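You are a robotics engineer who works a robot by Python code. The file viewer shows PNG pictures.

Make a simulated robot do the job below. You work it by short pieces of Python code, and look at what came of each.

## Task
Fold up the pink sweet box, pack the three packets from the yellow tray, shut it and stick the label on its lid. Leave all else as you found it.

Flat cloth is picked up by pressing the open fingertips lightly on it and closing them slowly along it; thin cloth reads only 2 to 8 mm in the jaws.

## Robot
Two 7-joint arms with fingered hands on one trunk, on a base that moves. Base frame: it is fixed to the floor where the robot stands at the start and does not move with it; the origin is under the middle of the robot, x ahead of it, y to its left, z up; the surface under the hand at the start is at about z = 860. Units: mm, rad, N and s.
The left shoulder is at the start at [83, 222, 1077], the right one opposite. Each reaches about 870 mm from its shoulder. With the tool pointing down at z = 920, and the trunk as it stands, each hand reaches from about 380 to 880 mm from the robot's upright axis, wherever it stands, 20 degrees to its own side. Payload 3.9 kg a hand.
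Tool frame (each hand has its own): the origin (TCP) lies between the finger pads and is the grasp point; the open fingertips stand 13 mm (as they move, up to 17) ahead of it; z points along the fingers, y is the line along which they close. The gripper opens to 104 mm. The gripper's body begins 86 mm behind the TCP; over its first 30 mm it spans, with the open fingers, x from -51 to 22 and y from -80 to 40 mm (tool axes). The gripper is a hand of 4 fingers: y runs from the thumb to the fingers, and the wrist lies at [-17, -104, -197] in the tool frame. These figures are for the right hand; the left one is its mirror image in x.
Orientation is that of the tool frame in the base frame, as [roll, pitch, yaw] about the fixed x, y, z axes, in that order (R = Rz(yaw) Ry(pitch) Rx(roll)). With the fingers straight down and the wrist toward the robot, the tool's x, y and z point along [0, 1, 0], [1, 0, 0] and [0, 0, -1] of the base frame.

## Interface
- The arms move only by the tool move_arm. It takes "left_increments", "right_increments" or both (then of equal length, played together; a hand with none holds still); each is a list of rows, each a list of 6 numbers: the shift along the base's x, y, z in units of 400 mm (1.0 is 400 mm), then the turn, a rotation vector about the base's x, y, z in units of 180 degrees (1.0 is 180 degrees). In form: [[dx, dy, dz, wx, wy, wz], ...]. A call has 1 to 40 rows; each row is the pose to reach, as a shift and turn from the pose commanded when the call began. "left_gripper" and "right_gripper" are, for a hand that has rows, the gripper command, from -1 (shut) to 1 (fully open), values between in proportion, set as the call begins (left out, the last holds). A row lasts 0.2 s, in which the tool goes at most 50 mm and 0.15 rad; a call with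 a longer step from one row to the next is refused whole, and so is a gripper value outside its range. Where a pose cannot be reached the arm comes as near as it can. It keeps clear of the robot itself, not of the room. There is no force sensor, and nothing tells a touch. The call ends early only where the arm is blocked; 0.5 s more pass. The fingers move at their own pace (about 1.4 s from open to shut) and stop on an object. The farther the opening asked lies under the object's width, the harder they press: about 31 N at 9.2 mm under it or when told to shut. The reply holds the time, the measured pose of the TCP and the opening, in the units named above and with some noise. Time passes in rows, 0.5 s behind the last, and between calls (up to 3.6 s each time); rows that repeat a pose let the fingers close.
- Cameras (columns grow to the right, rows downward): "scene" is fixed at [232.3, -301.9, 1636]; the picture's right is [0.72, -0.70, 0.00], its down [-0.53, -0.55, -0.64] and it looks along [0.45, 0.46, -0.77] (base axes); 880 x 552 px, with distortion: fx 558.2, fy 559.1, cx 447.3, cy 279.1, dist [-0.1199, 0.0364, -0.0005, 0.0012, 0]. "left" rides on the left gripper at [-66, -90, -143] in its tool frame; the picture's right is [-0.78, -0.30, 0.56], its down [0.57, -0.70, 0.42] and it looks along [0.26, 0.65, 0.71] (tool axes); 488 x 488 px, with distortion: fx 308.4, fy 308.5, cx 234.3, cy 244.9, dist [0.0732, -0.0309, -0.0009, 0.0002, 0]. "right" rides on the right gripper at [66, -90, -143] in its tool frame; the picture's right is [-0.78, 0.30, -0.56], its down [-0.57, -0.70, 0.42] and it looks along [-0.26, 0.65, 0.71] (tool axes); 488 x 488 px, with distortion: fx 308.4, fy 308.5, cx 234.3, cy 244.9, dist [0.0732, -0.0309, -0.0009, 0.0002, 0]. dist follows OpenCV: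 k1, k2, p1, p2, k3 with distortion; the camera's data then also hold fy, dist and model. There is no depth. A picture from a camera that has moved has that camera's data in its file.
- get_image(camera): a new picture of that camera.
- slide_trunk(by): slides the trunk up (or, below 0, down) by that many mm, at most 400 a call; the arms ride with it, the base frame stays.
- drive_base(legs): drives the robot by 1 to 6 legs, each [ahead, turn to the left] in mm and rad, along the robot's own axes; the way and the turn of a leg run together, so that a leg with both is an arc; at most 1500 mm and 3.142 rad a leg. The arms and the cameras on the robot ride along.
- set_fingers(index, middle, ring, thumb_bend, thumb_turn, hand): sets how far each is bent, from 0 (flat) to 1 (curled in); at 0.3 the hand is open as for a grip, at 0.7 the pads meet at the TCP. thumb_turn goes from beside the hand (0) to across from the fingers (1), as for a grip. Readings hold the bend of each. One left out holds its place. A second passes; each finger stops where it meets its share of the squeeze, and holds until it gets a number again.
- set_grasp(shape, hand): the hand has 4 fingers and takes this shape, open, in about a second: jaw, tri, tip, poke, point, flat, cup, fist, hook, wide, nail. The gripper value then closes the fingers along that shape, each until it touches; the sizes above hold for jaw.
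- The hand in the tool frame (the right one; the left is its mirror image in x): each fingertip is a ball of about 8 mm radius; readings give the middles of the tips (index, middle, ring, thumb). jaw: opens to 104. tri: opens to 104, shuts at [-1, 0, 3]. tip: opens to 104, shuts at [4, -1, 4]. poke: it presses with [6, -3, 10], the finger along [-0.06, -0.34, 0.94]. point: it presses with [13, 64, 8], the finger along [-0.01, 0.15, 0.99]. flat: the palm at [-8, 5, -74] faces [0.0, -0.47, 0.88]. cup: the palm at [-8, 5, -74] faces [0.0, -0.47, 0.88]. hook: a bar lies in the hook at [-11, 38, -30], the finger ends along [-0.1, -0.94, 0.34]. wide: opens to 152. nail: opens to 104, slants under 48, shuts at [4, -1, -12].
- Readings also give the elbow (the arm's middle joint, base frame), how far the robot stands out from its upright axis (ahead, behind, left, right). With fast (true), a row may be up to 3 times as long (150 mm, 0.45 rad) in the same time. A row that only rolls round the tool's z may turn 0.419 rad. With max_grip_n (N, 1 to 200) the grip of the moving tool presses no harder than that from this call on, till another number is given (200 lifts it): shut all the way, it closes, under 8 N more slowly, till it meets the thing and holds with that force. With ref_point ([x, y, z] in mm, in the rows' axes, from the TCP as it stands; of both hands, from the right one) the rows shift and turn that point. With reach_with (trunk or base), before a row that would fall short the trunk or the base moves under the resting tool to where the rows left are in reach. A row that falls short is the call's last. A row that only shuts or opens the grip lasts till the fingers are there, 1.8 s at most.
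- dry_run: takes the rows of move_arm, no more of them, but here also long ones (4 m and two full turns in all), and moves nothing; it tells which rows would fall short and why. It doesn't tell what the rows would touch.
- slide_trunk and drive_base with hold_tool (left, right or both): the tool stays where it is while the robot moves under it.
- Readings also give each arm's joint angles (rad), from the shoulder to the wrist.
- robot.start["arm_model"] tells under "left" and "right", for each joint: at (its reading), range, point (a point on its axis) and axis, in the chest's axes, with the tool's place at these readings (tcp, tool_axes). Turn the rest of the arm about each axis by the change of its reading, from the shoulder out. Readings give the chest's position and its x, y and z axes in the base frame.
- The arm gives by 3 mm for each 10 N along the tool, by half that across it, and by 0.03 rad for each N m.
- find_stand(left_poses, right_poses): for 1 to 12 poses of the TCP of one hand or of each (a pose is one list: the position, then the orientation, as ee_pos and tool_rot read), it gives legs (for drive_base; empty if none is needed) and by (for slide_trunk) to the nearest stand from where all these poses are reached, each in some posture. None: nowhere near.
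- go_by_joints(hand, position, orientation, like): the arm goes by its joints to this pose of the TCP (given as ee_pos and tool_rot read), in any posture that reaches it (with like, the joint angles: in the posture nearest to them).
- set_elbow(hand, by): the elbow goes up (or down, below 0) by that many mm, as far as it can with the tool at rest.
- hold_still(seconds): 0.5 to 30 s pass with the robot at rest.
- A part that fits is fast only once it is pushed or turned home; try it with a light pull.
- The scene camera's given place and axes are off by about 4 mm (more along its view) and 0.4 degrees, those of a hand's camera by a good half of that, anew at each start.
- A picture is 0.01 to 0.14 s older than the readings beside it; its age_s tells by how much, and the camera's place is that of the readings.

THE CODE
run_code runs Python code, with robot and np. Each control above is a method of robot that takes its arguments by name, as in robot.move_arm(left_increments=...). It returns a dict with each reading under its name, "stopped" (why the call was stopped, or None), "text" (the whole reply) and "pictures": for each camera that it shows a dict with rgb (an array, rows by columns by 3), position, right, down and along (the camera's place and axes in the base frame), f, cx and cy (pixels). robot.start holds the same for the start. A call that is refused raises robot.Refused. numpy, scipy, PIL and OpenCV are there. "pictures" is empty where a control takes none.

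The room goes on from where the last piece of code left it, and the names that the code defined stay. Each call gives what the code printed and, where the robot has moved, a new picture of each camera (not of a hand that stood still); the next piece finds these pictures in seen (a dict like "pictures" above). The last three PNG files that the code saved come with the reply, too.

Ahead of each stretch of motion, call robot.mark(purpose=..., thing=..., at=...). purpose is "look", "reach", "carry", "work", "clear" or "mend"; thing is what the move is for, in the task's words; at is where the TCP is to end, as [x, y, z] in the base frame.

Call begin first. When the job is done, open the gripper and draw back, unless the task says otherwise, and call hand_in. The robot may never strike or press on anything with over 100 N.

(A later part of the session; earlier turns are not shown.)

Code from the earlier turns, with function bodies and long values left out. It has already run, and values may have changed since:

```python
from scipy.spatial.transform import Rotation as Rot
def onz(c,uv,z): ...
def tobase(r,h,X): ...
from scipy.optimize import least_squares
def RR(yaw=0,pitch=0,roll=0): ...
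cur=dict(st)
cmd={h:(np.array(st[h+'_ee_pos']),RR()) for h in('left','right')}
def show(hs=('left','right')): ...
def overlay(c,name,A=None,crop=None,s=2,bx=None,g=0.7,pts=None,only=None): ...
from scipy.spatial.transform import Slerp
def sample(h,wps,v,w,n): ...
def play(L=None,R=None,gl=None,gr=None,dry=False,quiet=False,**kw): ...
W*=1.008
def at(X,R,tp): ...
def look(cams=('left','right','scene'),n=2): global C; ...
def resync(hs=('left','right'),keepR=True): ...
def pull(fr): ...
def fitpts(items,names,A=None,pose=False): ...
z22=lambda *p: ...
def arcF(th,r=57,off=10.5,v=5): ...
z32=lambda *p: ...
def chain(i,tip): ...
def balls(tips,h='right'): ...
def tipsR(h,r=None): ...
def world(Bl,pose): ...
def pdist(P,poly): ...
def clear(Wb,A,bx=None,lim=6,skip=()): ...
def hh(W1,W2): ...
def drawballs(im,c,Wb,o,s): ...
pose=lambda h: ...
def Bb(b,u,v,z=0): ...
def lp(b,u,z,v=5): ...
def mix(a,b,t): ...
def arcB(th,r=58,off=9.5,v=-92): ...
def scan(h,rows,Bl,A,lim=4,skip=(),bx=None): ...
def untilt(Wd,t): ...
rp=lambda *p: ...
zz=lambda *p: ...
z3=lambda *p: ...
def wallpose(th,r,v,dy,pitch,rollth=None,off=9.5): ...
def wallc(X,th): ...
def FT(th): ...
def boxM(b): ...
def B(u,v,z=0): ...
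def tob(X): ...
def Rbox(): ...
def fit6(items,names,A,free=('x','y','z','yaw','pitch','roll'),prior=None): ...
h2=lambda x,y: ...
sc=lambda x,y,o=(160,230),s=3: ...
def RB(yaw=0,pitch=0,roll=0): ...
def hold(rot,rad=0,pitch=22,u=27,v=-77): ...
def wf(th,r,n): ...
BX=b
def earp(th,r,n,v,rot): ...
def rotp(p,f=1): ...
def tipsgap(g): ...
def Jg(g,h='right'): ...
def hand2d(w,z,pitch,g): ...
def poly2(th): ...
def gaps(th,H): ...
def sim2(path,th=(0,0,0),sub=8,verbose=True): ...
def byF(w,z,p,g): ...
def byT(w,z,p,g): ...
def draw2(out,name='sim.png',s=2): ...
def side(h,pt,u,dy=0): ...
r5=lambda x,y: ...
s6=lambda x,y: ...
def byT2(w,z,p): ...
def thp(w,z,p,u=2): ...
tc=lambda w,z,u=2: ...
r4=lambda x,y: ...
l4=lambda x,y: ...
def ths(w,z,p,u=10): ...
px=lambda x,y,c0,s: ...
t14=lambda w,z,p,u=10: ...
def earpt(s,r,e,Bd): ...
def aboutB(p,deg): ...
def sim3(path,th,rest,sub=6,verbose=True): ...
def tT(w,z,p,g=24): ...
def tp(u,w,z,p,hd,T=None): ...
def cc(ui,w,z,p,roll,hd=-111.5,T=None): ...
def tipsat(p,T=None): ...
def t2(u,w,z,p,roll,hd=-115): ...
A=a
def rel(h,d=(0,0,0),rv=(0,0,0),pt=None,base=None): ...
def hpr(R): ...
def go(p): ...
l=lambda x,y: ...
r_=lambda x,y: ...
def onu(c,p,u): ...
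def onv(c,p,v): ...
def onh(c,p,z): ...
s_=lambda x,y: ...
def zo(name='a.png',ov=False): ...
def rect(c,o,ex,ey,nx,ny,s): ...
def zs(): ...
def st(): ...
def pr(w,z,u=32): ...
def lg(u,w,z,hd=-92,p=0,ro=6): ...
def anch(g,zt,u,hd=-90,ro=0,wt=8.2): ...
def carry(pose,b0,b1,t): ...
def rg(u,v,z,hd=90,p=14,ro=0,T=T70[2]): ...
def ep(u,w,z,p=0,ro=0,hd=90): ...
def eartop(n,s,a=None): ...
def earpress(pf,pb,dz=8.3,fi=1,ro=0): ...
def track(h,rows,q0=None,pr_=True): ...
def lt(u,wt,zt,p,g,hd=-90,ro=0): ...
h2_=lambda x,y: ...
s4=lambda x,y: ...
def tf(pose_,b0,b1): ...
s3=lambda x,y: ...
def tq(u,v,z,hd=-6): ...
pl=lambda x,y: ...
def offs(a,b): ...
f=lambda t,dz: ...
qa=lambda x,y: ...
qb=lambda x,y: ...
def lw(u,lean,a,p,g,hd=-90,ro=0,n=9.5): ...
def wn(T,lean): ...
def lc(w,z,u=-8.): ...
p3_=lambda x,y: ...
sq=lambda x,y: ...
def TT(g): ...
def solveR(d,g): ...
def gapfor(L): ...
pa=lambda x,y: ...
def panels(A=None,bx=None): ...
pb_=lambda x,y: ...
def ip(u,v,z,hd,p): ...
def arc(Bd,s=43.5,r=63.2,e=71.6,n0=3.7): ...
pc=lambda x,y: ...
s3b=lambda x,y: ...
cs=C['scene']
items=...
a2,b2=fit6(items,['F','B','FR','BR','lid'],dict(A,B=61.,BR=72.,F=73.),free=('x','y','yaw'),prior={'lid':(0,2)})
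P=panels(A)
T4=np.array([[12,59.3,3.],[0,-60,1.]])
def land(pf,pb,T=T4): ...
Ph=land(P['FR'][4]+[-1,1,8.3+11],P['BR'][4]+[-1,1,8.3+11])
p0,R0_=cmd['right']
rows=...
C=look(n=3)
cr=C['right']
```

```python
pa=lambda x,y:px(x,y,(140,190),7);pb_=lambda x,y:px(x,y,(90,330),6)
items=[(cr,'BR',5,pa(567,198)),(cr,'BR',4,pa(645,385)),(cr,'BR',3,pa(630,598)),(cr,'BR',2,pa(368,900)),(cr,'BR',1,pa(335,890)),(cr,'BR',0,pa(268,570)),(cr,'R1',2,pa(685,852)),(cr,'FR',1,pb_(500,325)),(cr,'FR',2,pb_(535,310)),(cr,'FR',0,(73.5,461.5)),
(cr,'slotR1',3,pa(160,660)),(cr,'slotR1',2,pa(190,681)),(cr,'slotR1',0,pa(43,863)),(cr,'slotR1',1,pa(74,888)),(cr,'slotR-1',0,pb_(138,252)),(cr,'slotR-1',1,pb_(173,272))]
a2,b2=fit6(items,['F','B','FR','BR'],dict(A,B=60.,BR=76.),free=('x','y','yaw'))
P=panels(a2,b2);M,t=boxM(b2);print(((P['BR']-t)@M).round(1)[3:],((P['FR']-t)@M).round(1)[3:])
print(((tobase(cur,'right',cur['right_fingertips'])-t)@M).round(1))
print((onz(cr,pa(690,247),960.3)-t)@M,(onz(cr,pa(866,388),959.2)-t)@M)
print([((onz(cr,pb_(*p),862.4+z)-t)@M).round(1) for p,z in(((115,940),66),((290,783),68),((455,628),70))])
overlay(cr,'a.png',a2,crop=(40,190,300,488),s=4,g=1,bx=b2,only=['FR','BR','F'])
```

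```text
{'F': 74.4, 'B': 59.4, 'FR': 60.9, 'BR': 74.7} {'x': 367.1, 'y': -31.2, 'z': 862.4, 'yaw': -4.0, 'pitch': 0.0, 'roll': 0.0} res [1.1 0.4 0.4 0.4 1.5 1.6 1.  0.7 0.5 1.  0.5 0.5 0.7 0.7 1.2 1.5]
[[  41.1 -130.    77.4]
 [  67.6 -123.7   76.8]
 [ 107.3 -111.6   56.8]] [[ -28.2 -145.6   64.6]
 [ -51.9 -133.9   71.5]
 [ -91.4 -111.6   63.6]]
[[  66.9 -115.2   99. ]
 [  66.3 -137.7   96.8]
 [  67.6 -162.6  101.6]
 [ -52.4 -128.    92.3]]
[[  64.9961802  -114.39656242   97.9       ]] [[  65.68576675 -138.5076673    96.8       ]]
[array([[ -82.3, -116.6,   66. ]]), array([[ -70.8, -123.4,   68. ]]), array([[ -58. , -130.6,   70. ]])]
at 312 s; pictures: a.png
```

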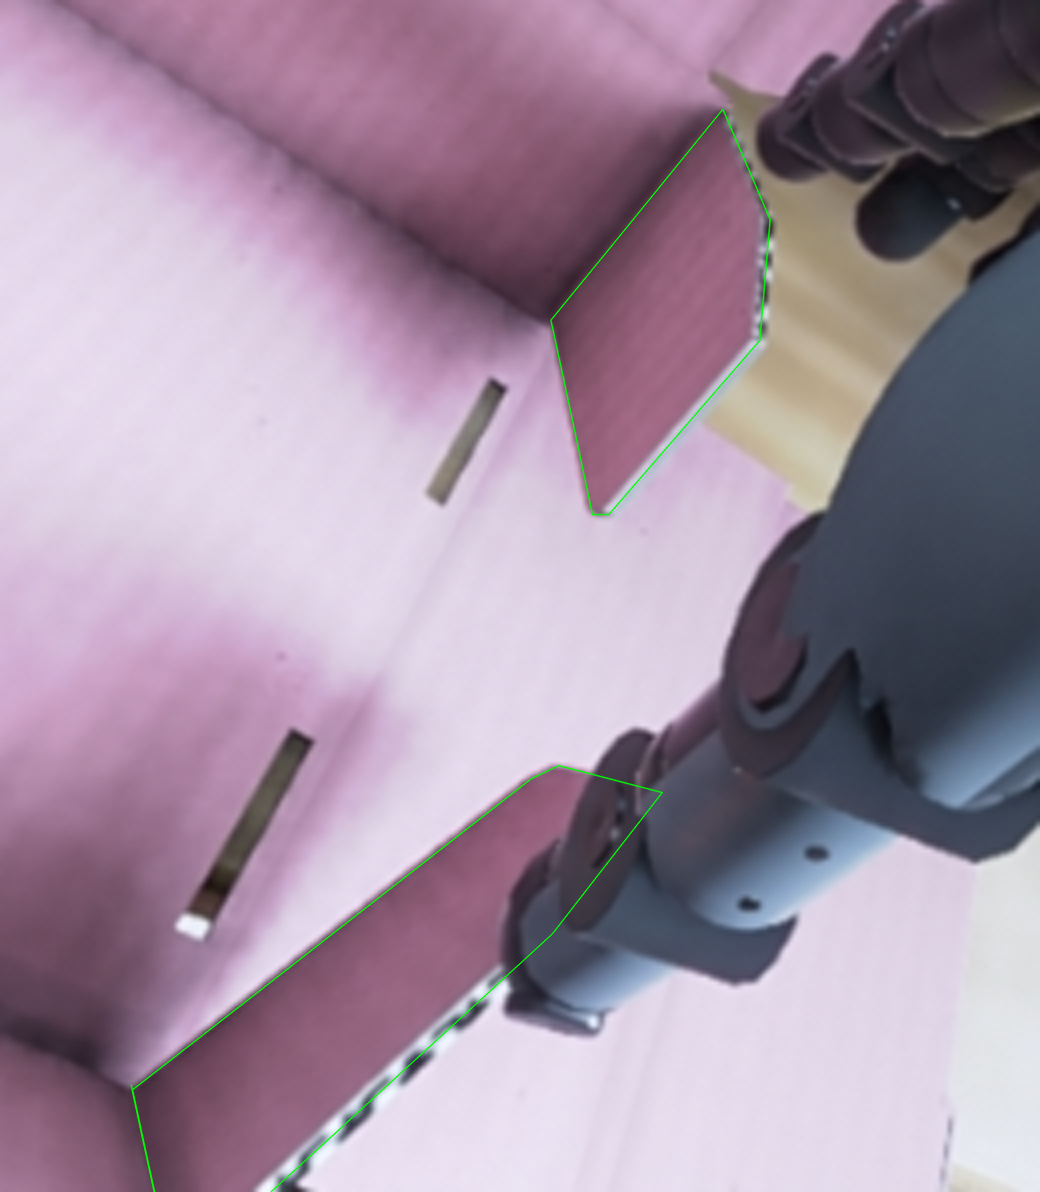

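```python
BX.update(b2);A.update(a2)
T4=np.array([[11.8,59.3,2.8],[0,-60,1.]])
Pl=land(P['FR'][4]+[0,.6,8.3],P['BR'][4]+[0,.6,8.3],T4);print(hpr(Pl[1]))
robot.mark(purpose='work',thing='press both right ears to hold the front and back walls',at=[float(v) for v in Pl[0]])
play(R=[(Pl[0]+[-.5,0,dz],Pl[1]) for dz in(9,4,0.5,-2.5,-5)]);st()
C=look(('right',),3);cr=C['right']
overlay(cr,'a.png',None,crop=(140,190,300,350),s=7,g=1,pts=tobase(cur,'right',cur['right_fingertips']))
overlay(cr,'b.png',None,crop=(90,330,270,488),s=6,g=1,pts=tobase(cur,'right',cur['right_fingertips']))
```

```text
(np.float64(-0.752322540760863), np.float64(3.423536527014782), np.float64(0.0))
t 313.7 stopped None chest [-177.5, 1.1, 1220.6]
right [366.1, -164.7, 944.0] err [0.9 0.8 2.2] [-0.003  0.002 -0.002] gap 97.0 jaw q [0.65, 1.14, -0.99, 2.24, 0.44, -1.32, 1.38]
    tips [[11.7, 59.5, 2.1], [-10.8, 58.5, 4.3], [-35.7, 59.9, -0.4], [-0.3, -60.9, 0.6]] bend [0.3, 0.3, 0.3, 0.35, 0.98]
    base [[426.4, -158.1, 945.3], [423.6, -180.4, 943.1], [422.6, -205.3, 948.0], [305.5, -159.9, 939.9]]
L [[-20.3, -3.0, 104.3], [0.6, -3.7, 104.4], [21.8, -0.0, 105.3], [-10.5, 33.8, 55.1]] 
R [[68.0, -237.9, 82.9], [66.8, -260.4, 80.7], [67.6, -285.3, 85.6], [-52.4, -248.1, 77.5]]
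at 314 s; pictures: scene, right, a.png, b.png
```

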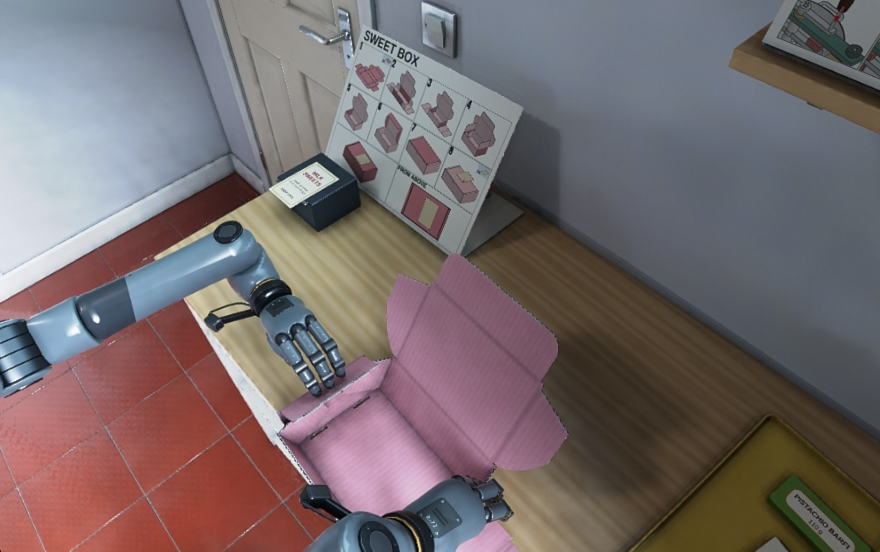

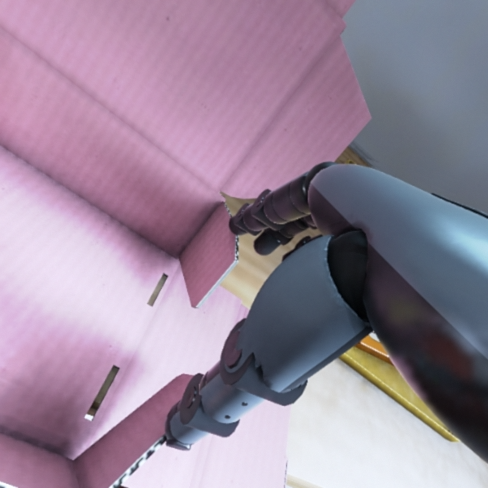

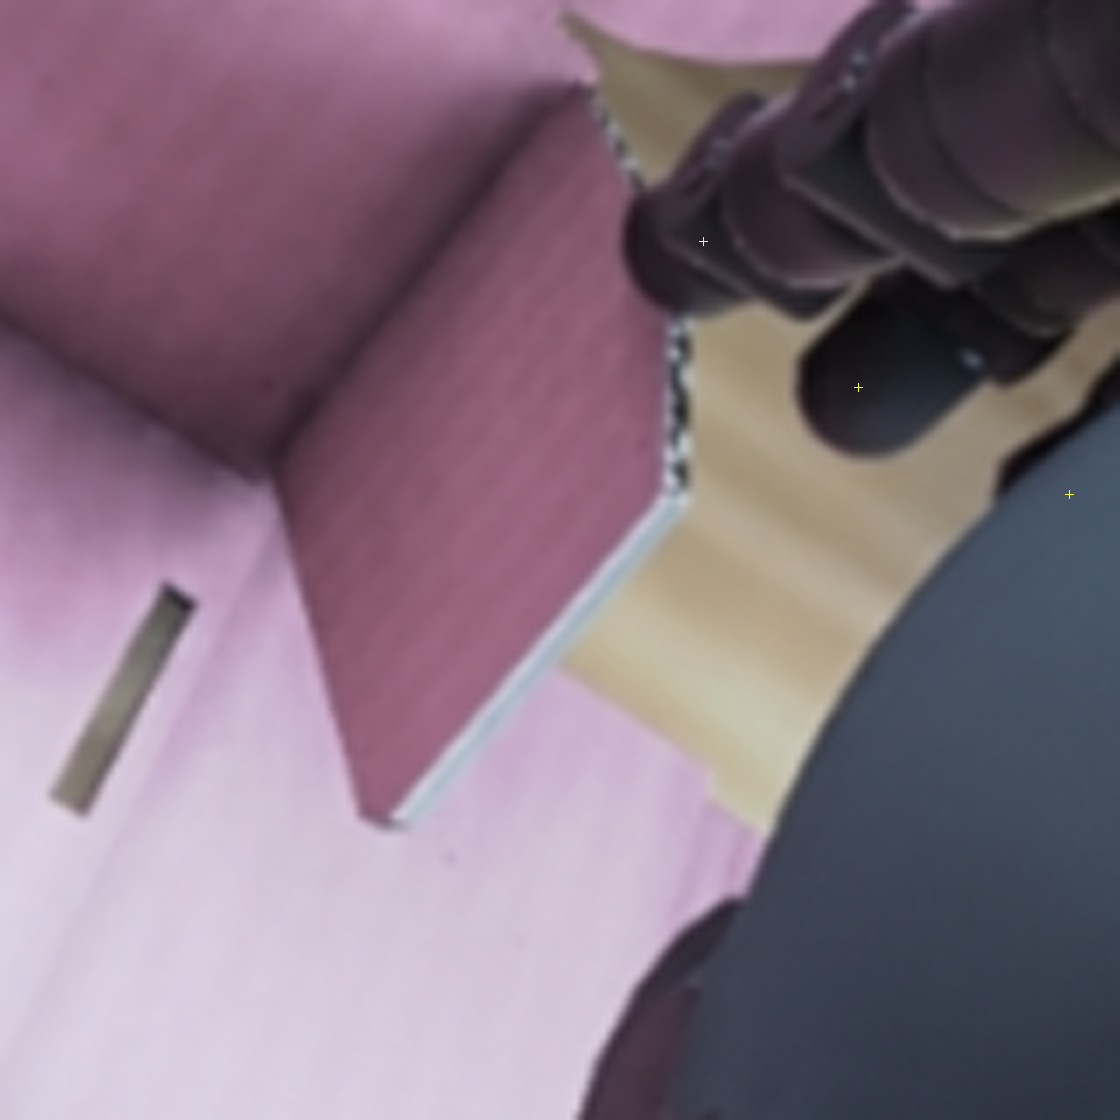

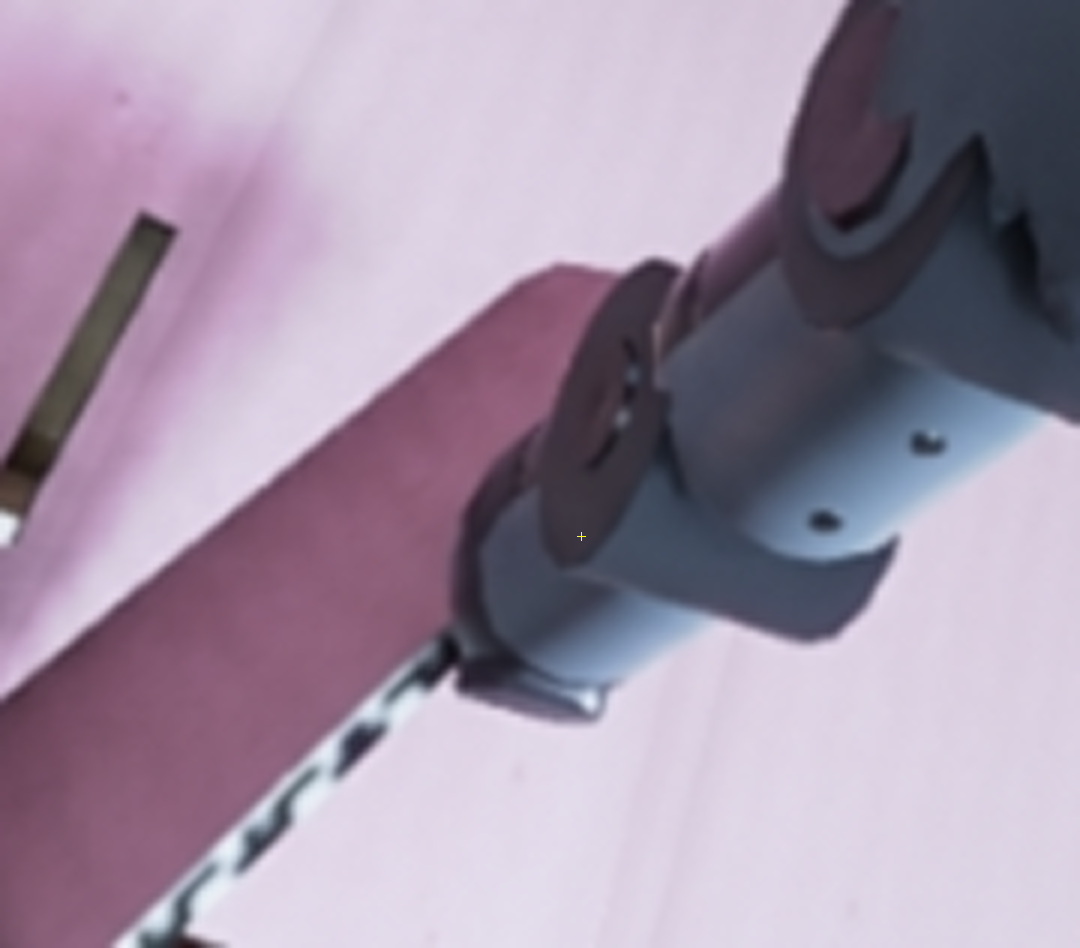

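```python
F0,B0=A['F'],A['B']
def corners(t):
    P=panels(dict(A,F=F0+(90.3-F0)*t,B=B0+(90.3-B0)*t));return P['FR'][4]+[0,.3,6.6],P['BR'][4]+[0,.3,6.6]
def TT(g):
    T=tipsgap(g);T[0,0]=np.interp(g,[0,60,104],[7,10.3,11.8]);T[0,2]=np.interp(g,[0,60,80,104],[3.5,3.9,4,2.8]);T[3,2]=np.interp(g,[0,80,104],[3,3,1]);return T
def stage(t,press):
    pf,pb=corners(t);g=gapfor(np.linalg.norm(pb-pf)) if t>0 else 104;T=TT(g);p=land(pf,pb,T[[0,3]]);return (p[0]+[-.5,0,-press],p[1]),g
for t in(0,.25,.5,.75,1): p,g=stage(t,5);print(t,tob(p[0]),np.round(hpr(p[1]),1),round(g,1))
robot.mark(purpose='work',thing='pull the front and back walls upright by their right ears',at=[float(v) for v in stage(1,5)[0][0]])
play(R=[stage(t,5.5)[0] for t in(.05,.2,.38,.5,.5)],gr=stage(.5,5)[1],max_grip_n=5);st()
C=look(('right','scene'),2);cr=C['right']
overlay(cr,'a.png',dict(A,F=F0+(90.3-F0)*.5,B=B0+(90.3-B0)*.5),crop=(70,170,310,488),s=4,g=1,only=['FR','BR'])
```

```text
0 [[   7.4 -134.5   77.7]] [-0.7  3.4  0. ] 104
0.25 [[   4.6 -134.2   77.1]] [-0.6  3.7  0. ] 87.9
0.5 [[   2.  -133.9   75.2]] [-0.3  3.6  0. ] 72.1
0.75 [[  -0.2 -133.6   71.9]] [ 0.1  2.8 -0. ] 57.8
1 [[  -2.1 -133.3   67.8]] [0.7 0.7 0. ] 44.4
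t 316.2 stopped None chest [-177.6, 1.2, 1220.5]
right [359.8, -163.1, 940.8] err [0.  1.8 3.7] [ 0.003 -0.    -0.002] gap 70.5 jaw q [0.64, 1.15, -0.99, 2.25, 0.42, -1.3, 1.38]
    tips [[11.8, 41.1, 4.9], [-11.4, 43.2, 3.7], [-32.9, 43.8, 0.2], [0.0, -38.7, 3.9]] bend [0.44, 0.43, 0.42, 0.43, 0.99]
    base [[401.9, -154.5, 938.5], [402.1, -177.8, 939.8], [400.9, -199.3, 943.2], [321.5, -160.1, 934.5]]
L [[-20.5, -2.9, 104.3], [1.3, -2.8, 102.1], [21.7, -0.0, 105.3], [-10.6, 33.9, 55.1]] 
R [[43.3, -236.0, 76.1], [45.2, -259.2, 77.4], [45.4, -280.7, 80.8], [-36.5, -247.2, 72.1]]
at 316 s; pictures: scene, right, a.png
```

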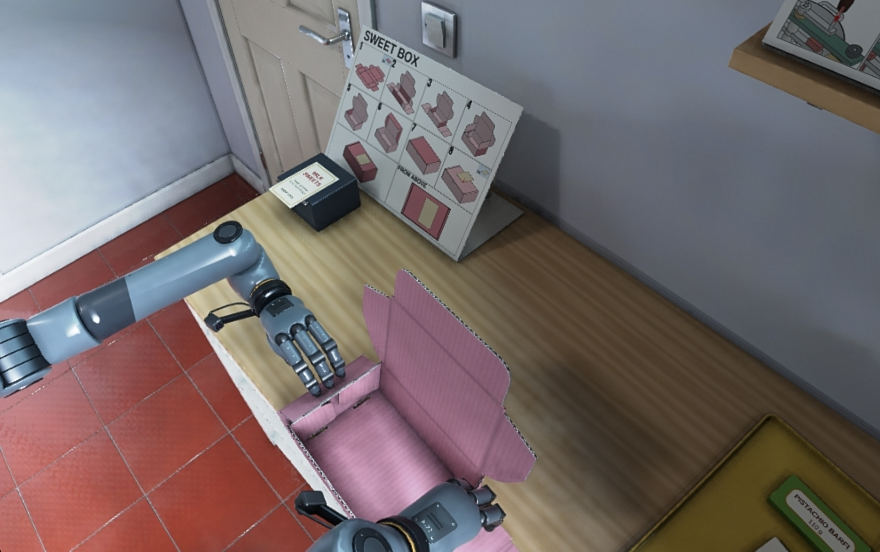

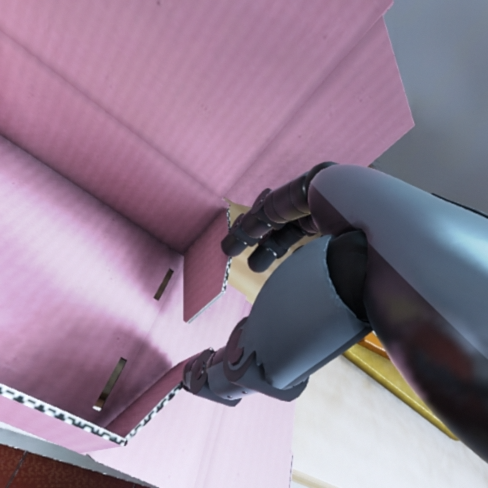

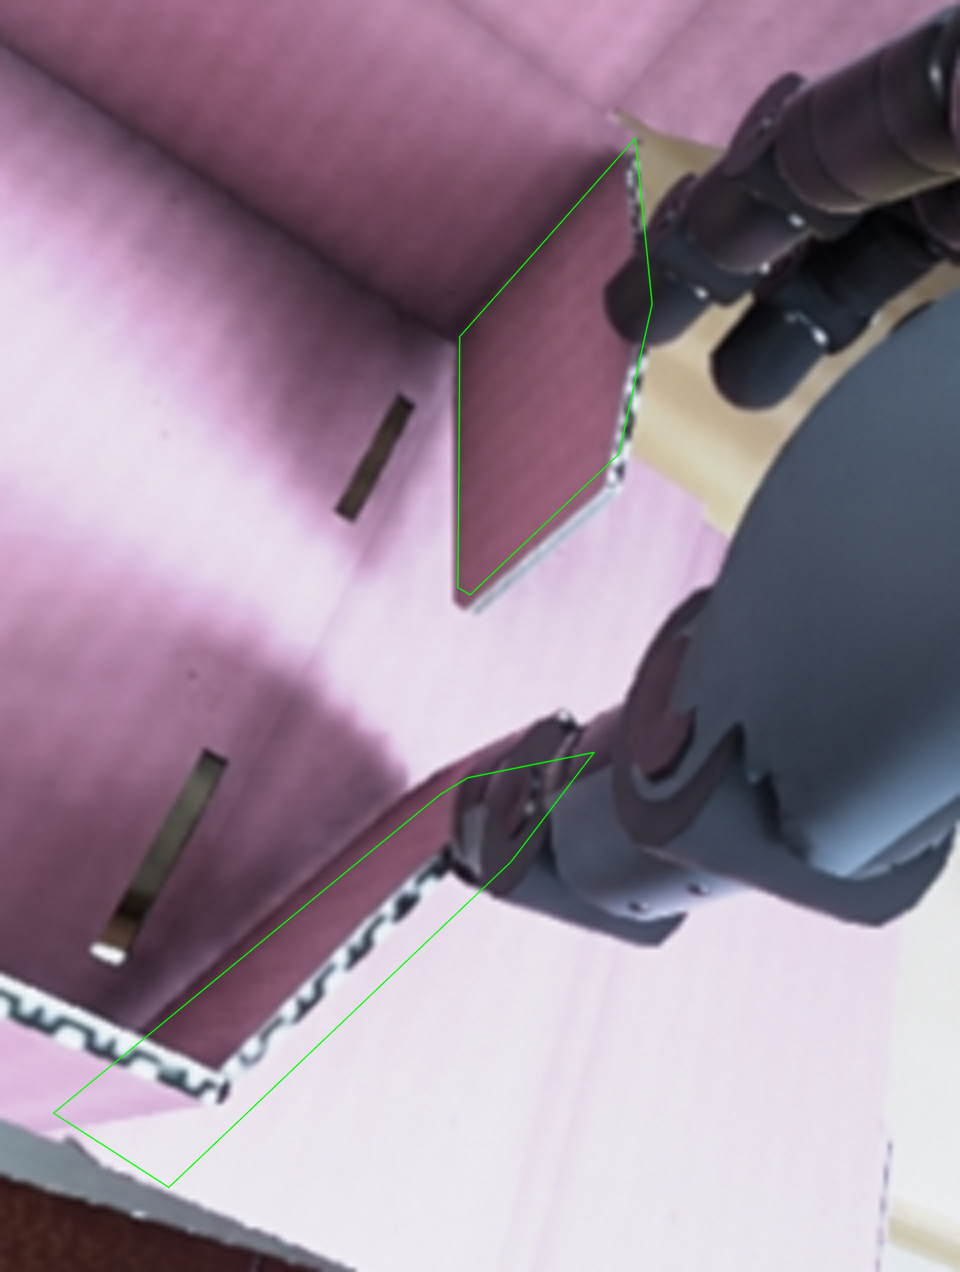

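```python
pc=lambda x,y:px(x,y,(70,170),4)
items=[(cr,'BR',5,pc(630,150)),(cr,'BR',3,pc(614,487)),(cr,'BR',2,pc(476,612)),(cr,'BR',0,pc(456,345)),(cr,'FR',5,pc(228,1075)),(cr,'FR',3,pc(566,714)),(cr,'R1',2,pc(706,507)),(cr,'R1',0,pc(66,1137)),
(cr,'slotR1',3,pc(399,393)),(cr,'slotR1',1,pc(352,523)),(cr,'slotR-1',0,pc(206,748)),(cr,'slotR-1',2,pc(120,968))]
a2,b2=fit6(items,['F','B','FR','BR'],dict(A,B=78.,F=91.),free=('x','y','yaw'))
P=panels(a2,b2);M,t=boxM(b2);print(((P['BR']-t)@M).round(1)[3:],((P['FR']-t)@M).round(1)[3:])
print(((tobase(cur,'right',cur['right_fingertips'])-t)@M).round(1), (onz(cr,pc(645,302),938.5)-t)@M)
p0,R0_=cmd['right'];print(tob(p0),hpr(R0_),tob(p0+TT(72)[[0,3]]@R0_.T))
```

```text
{'F': 91.9, 'B': 77.7, 'FR': 61.9, 'BR': 72.0} {'x': 365.3, 'y': -30.9, 'z': 862.4, 'yaw': -3.7, 'pitch': 0.0, 'roll': 0.0} res [0.7 0.8 1.3 1.4 1.4 0.9 1.5 0.6 1.4 1.5 0.4 2.1]
[[  19.3 -133.3   63. ]
 [  44.4 -125.8   70.9]
 [  87.8 -111.6   64.5]] [[ -10.4 -144.5   48. ]
 [ -31.1 -133.2   61.7]
 [ -71.6 -111.6   66. ]]
[[  44.6 -121.    76.1]
 [  46.3 -144.2   77.4]
 [  46.5 -165.7   80.8]
 [ -35.3 -131.9   72.1]] [[  44.23229531 -121.39645825   76.1       ]]
[[   2.  -133.9   74.7]] (np.float64(-0.2983067214277774), np.float64(3.572371770095163), np.float64(1.2722218725854067e-14)) [[  46.8 -123.4   73.5]
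 [ -42.7 -133.7   68.9]]
at 316 s; pictures: none, as the robot has not moved
```

```python
def pose2(pi_,pt_,ro,g):
    T=TT(g)[[0,3]];d=pi_-pt_;d=d/np.linalg.norm(d);e=(T[0]-T[1])/np.linalg.norm(T[0]-T[1])
    x=least_squares(lambda x:RB(x[0],x[1],ro)@e-d,[0,0]).x;return at((pi_+pt_)/2,RB(x[0],x[1],ro),T.mean(0))
i0,t0_=B(45.5,-123.4,73.3),B(-41.5,-133.7,68.7);i1,t1_=B(31.2,-125.3,64.8),B(-37.5,-136.3,67.3)
g1=gapfor(np.linalg.norm(i1-t1_));print(g1)
rows=[]
for t,tz,ro in((.1,.15,5),(.45,.55,10),(.85,.9,15),(1,1,19),(1,1,22)):
    f=np.array([t,ro/22,tz]);pi_=i0+(i1-i0)*f;pt_=t0_+(t1_-t0_)*f;rows.append(pose2(pi_,pt_,ro,gapfor(np.linalg.norm(pi_-pt_))))
    print(tob(rows[-1][0]),np.round(hpr(rows[-1][1]),1))
print(clear(world(Jg(52),rows[-1]),dict(A,F=91.,B=90.,FR=62.,BR=72.),lim=8))
if play(R=rows,dry=True):
    play(R=rows,gr=g1+.5,max_grip_n=5);st()
    C=look(('right','scene'),2);cr=C['right']
    overlay(cr,'a.png',None,crop=(90,170,330,470),s=4,g=1,pts=tobase(cur,'right',cur['right_fingertips']))
```

```text
51.093539756897414
[[   1.7 -134.6   73.3]] [0.2 2.4 5. ]
[[   0.  -135.3   70.8]] [ 0.2 -0.2 10. ]
[[  -1.9 -135.8   68.5]] [-0.2 -2.9 15. ]
[[  -2.5 -136.3   67.6]] [-0.4 -4.3 19. ]
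[[  -2.5 -136.6   67.3]] [-0.5 -4.8 22. ]
{'FR': ('thumbT', -2.0), 'BR': ('indexT', -9.0)}
every row is in reach
t 317.7 stopped None chest [-177.7, 1.2, 1220.5]
right [356.2, -166.8, 933.9] err [1.1 0.5 4.2] [-0.003 -0.006 -0.   ] gap 45.1 jaw q [0.47, 1.29, -0.8, 2.22, 0.77, -0.88, 1.34]
    tips [[9.7, 31.1, 3.9], [-11.0, 31.4, 3.7], [-32.6, 33.8, -0.6], [0.8, -29.4, 3.5]] bend [0.52, 0.51, 0.5, 0.52, 1.0]
    base [[387.7, -157.8, 931.7], [386.5, -177.1, 924.1], [387.6, -198.8, 919.9], [326.8, -163.4, 933.1]]
L [[-20.6, -2.8, 104.3], [1.2, -2.7, 102.1], [21.6, 0.1, 105.3], [-10.7, 33.9, 55.1]] 
R [[29.4, -240.3, 69.3], [29.6, -259.6, 61.7], [32.2, -281.2, 57.5], [-31.0, -250.1, 70.7]]
at 318 s; pictures: scene, right, a.png
```

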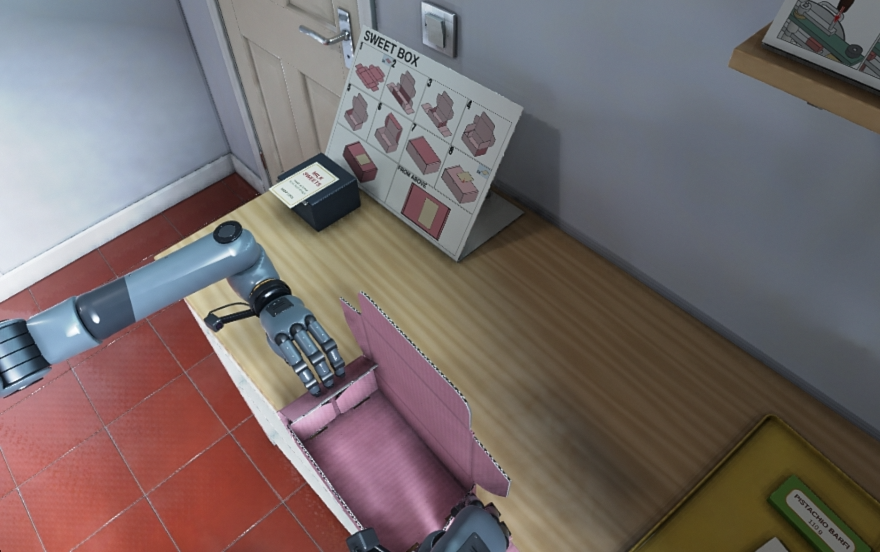

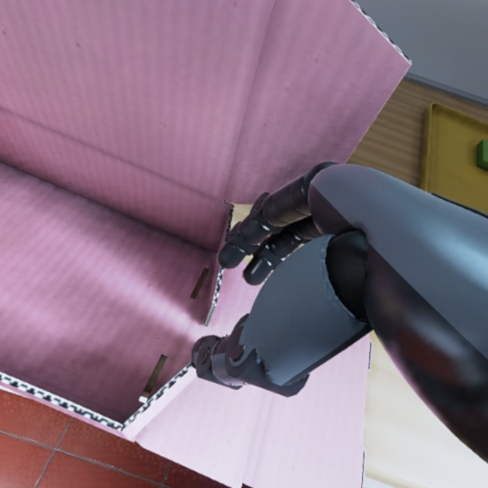

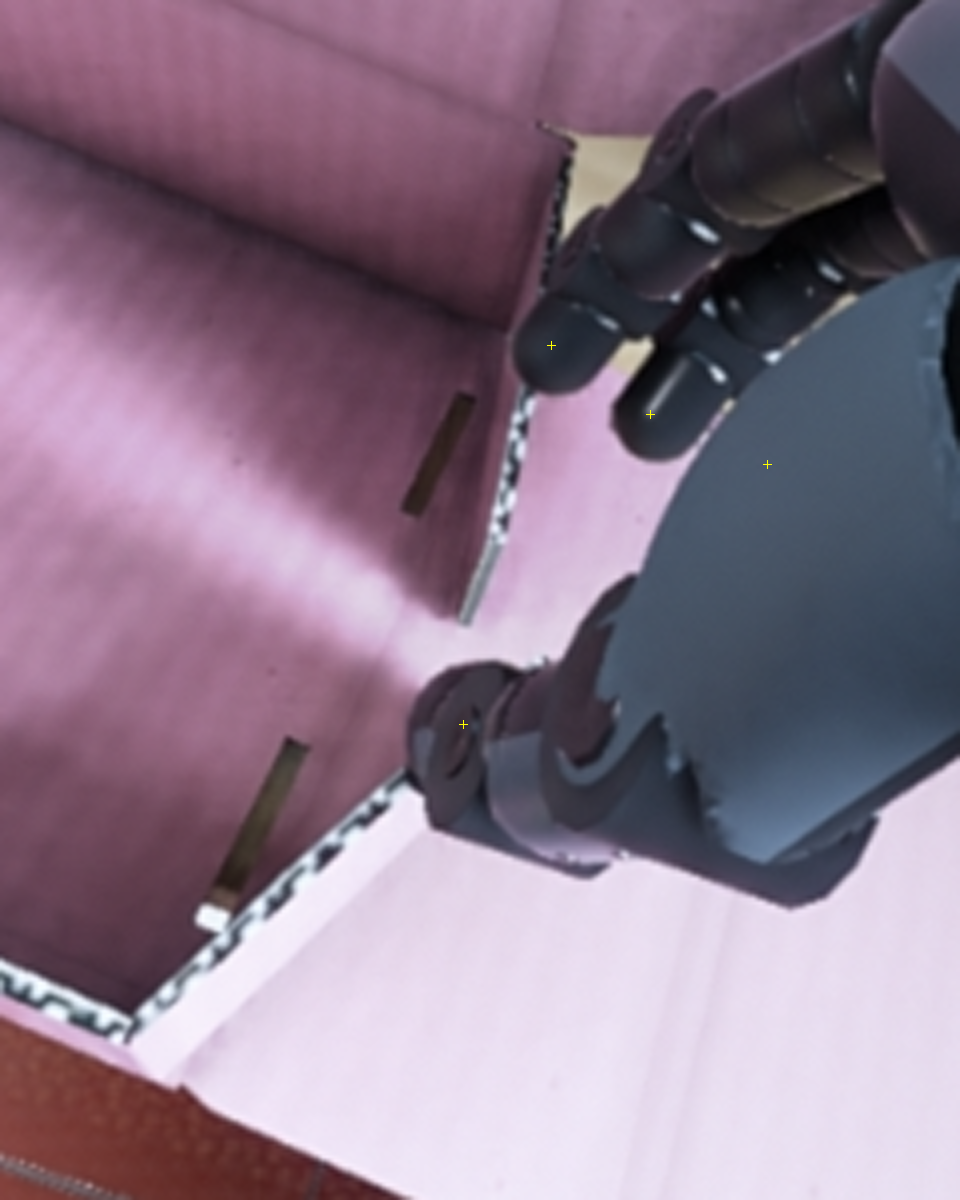

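```python
pc=lambda x,y:px(x,y,(90,170),4)
items=[(cr,'BR',5,pc(567,152)),(cr,'BR',3,pc(499,542)),(cr,'BR',2,pc(465,622)),(cr,'FR',5,pc(135,1025)),(cr,'FR',3,pc(546,660)),(cr,'R1',0,pc(180,1087)),
(cr,'slotR1',3,pc(458,391)),(cr,'slotR1',1,pc(417,519)),(cr,'slotR-1',0,pc(288,737)),(cr,'slotR-1',3,pc(194,918))]
a2,b2=fit6(items,['F','B','FR','BR'],dict(A,B=90.,F=91.),free=('x','y','yaw'))
P=panels(a2,b2);M,t=boxM(b2);print(((P['BR']-t)@M).round(1)[3:],((P['FR']-t)@M).round(1)[3:])
print(((tobase(cur,'right',cur['right_fingertips'])-t)@M).round(1), (onz(cr,pc(556,350),931.7)-t)@M)
BX.update(b2);A.update(a2);A.update(L1=68.,L2=60.,L3=12.,FL=88.,BL=88.)
C=look(('left','scene'),3)
overlay(C['scene'],'a.png',A,crop=(250,320,430,480),s=6,g=1,only=['L1','L2','L3','F','B','FL','BL'])
overlay(C['left'],'b.png',A,s=2,g=.6,only=['L1','L2','L3','F'])
```

```text
{'F': 91.0, 'B': 90.9, 'FR': 64.2, 'BR': 76.4} {'x': 365.9, 'y': -32.4, 'z': 862.4, 'yaw': -3.8, 'pitch': 0.0, 'roll': 0.0} res [0.4 0.4 1.5 1.  0.5 0.8 1.  0.9 0.2 1. ]
[[   4.9 -128.    49. ]
 [  28.  -122.4   62.3]
 [  72.7 -111.6   66. ]] [[  -9.8 -142.    48.9]
 [ -31.2 -131.6   62.3]
 [ -72.6 -111.6   66. ]]
[[  30.1 -123.7   69.3]
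 [  30.2 -142.9   61.7]
 [  32.7 -164.5   57.5]
 [ -30.3 -133.3   70.7]] [[  29.6383868  -124.74142026   69.3       ]]
at 318 s; pictures: a.png, b.png
```

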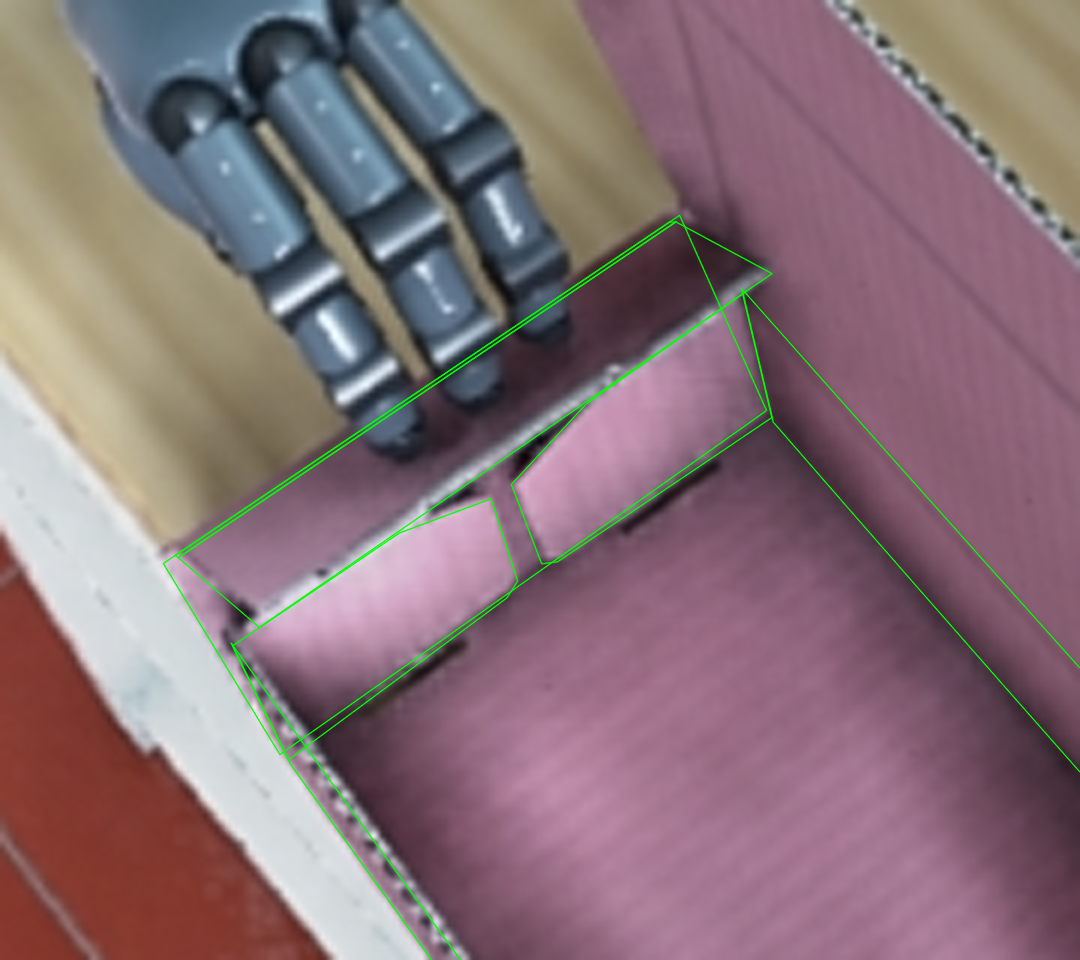

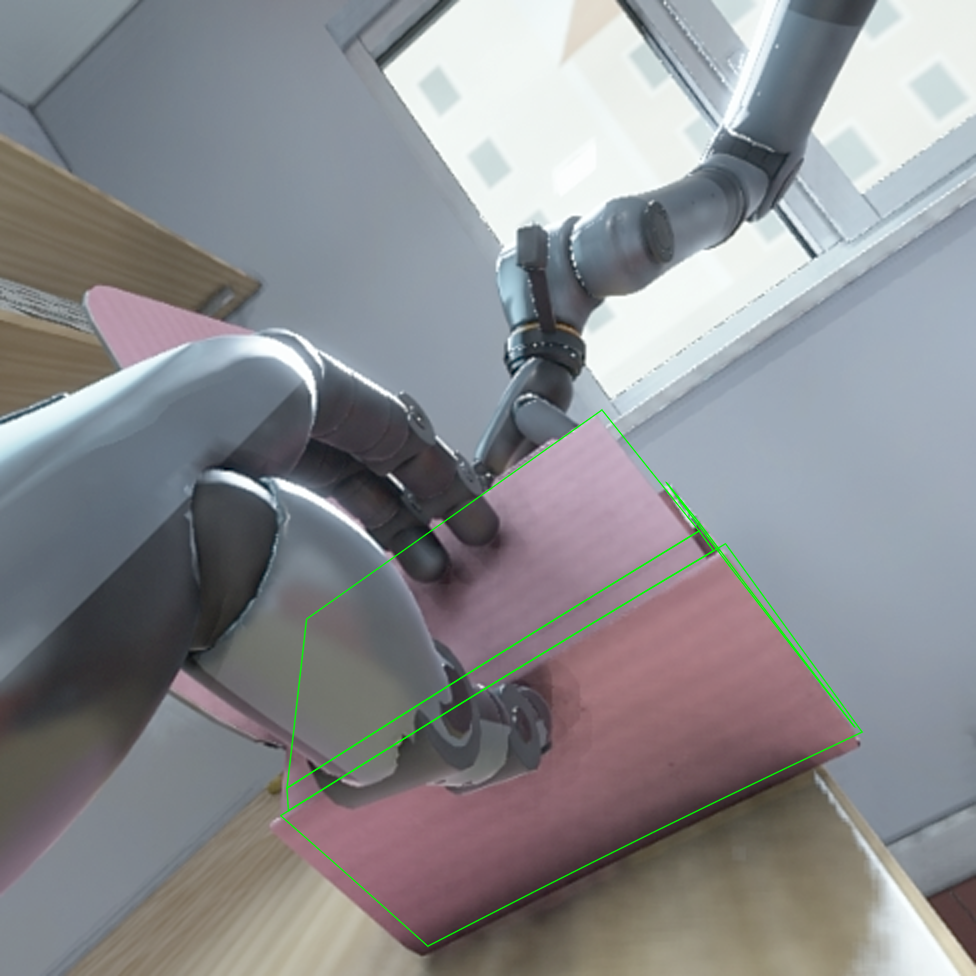

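```python
BX['y']+=0.5
wp=[lw(-9,14,57,54,41),lw(-8,6,54,48,40),lw(-7,3.5,50,34,39),lw(-6,3,46,18,39),lw(-5,3,40,4,39),lw(-5,3,34,-8,39)]
rows=sample('left',wp,9,.11,13)
for p in rows: print((tob(p[0]+(tipsgap(39)*[-1,1,1])@p[1].T)-[0,W,0])[[1,3]].round(1).tolist())
scan('left',rows,Jg(42,'left'),A,skip=('L1','L2','L3','FL','BL'),lim=8)
if play(L=rows,dry=True):
    robot.mark(purpose='work',thing="roll the sweet box's left inner wall over the ears",at=[float(v) for v in rows[-1][0]])
    play(L=rows,max_grip_n=200);show(['right']);st()
    C=look(n=3);A.update(L1=87.,L2=90.,L3=60.)
    overlay(C['scene'],'a.png',A,crop=(250,330,430,490),s=6,g=1,only=['L1','L2','L3'])
    overlay(C['left'],'b.png',A,crop=(0,100,330,470),s=3,g=.6,only=['L1','L2','F'])
    overlay(C['right'],'c.png',None,crop=(90,170,330,470),s=3,g=1)
```

```text
[[2.2, -9.0, 99.3], [-8.7, 26.1, 54.4]]
[[2.4, -17.5, 96.9], [-8.6, 19.4, 53.5]]
[[3.1, -25.7, 93.1], [-7.9, 14.6, 52.8]]
[[3.5, -30.1, 87.4], [-7.5, 13.9, 51.2]]
[[3.9, -34.3, 81.6], [-7.1, 12.9, 49.8]]
[[4.2, -37.5, 75.6], [-6.8, 12.6, 48.4]]
[[4.6, -40.0, 69.3], [-6.4, 12.4, 47.0]]
[[4.9, -42.3, 62.9], [-6.1, 12.1, 45.8]]
[[5.3, -43.7, 55.5], [-5.7, 12.0, 43.7]]
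[[5.7, -44.7, 47.8], [-5.3, 11.9, 41.3]]
[[6.0, -45.4, 39.9], [-5.0, 11.6, 38.9]]
[[6.0, -45.2, 31.7], [-5.0, 11.6, 36.2]]
[[6.0, -44.8, 23.6], [-5.0, 11.3, 33.5]]
every row is in reach
t 320.8 stopped None chest [-178.5, -0.9, 1222.0]
left [368.4, 65.6, 893.9] err [ 1.  -0.2 -0.9] [0.009 0.006 0.007] gap 45.0 jaw q [0.88, 0.77, -0.93, 1.7, 1.48, -1.25, -0.7]
    tips [[-10.3, 30.5, 3.5], [10.2, 30.6, 2.7], [31.8, 29.8, -0.1], [-0.1, -30.9, 2.9]] bend [0.53, 0.53, 0.53, 0.53, 1.0]
    base [[356.3, 36.6, 886.0], [376.8, 35.2, 886.6], [398.4, 34.3, 889.4], [370.1, 96.5, 895.6]]
t 320.8 stopped None chest [-178.5, -0.9, 1222.0]
right [356.3, -165.9, 935.1] err [1.2 1.4 5.4] [-0.003 -0.008 -0.001] gap 49.5 jaw q [0.47, 1.28, -0.81, 2.22, 0.76, -0.88, 1.34]
    tips [[9.7, 31.1, 3.9], [-11.3, 33.1, 4.4], [-32.6, 33.8, -0.6], [-0.1, -34.3, 3.5]] bend [0.52, 0.5, 0.5, 0.51, 1.0]
    base [[387.8, -156.9, 932.9], [388.3, -176.3, 924.5], [387.7, -197.9, 921.1], [322.0, -163.0, 934.2]]
L [[-14.1, -47.7, 23.6], [6.4, -47.7, 24.2], [28.0, -47.2, 27.0], [-4.3, 13.1, 33.2]] 
R [[30.2, -238.7, 70.5], [31.9, -257.9, 62.1], [32.8, -279.6, 58.7], [-35.1, -249.2, 71.8]]
at 321 s; pictures: scene, right, left, a.png, b.png, c.png
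```

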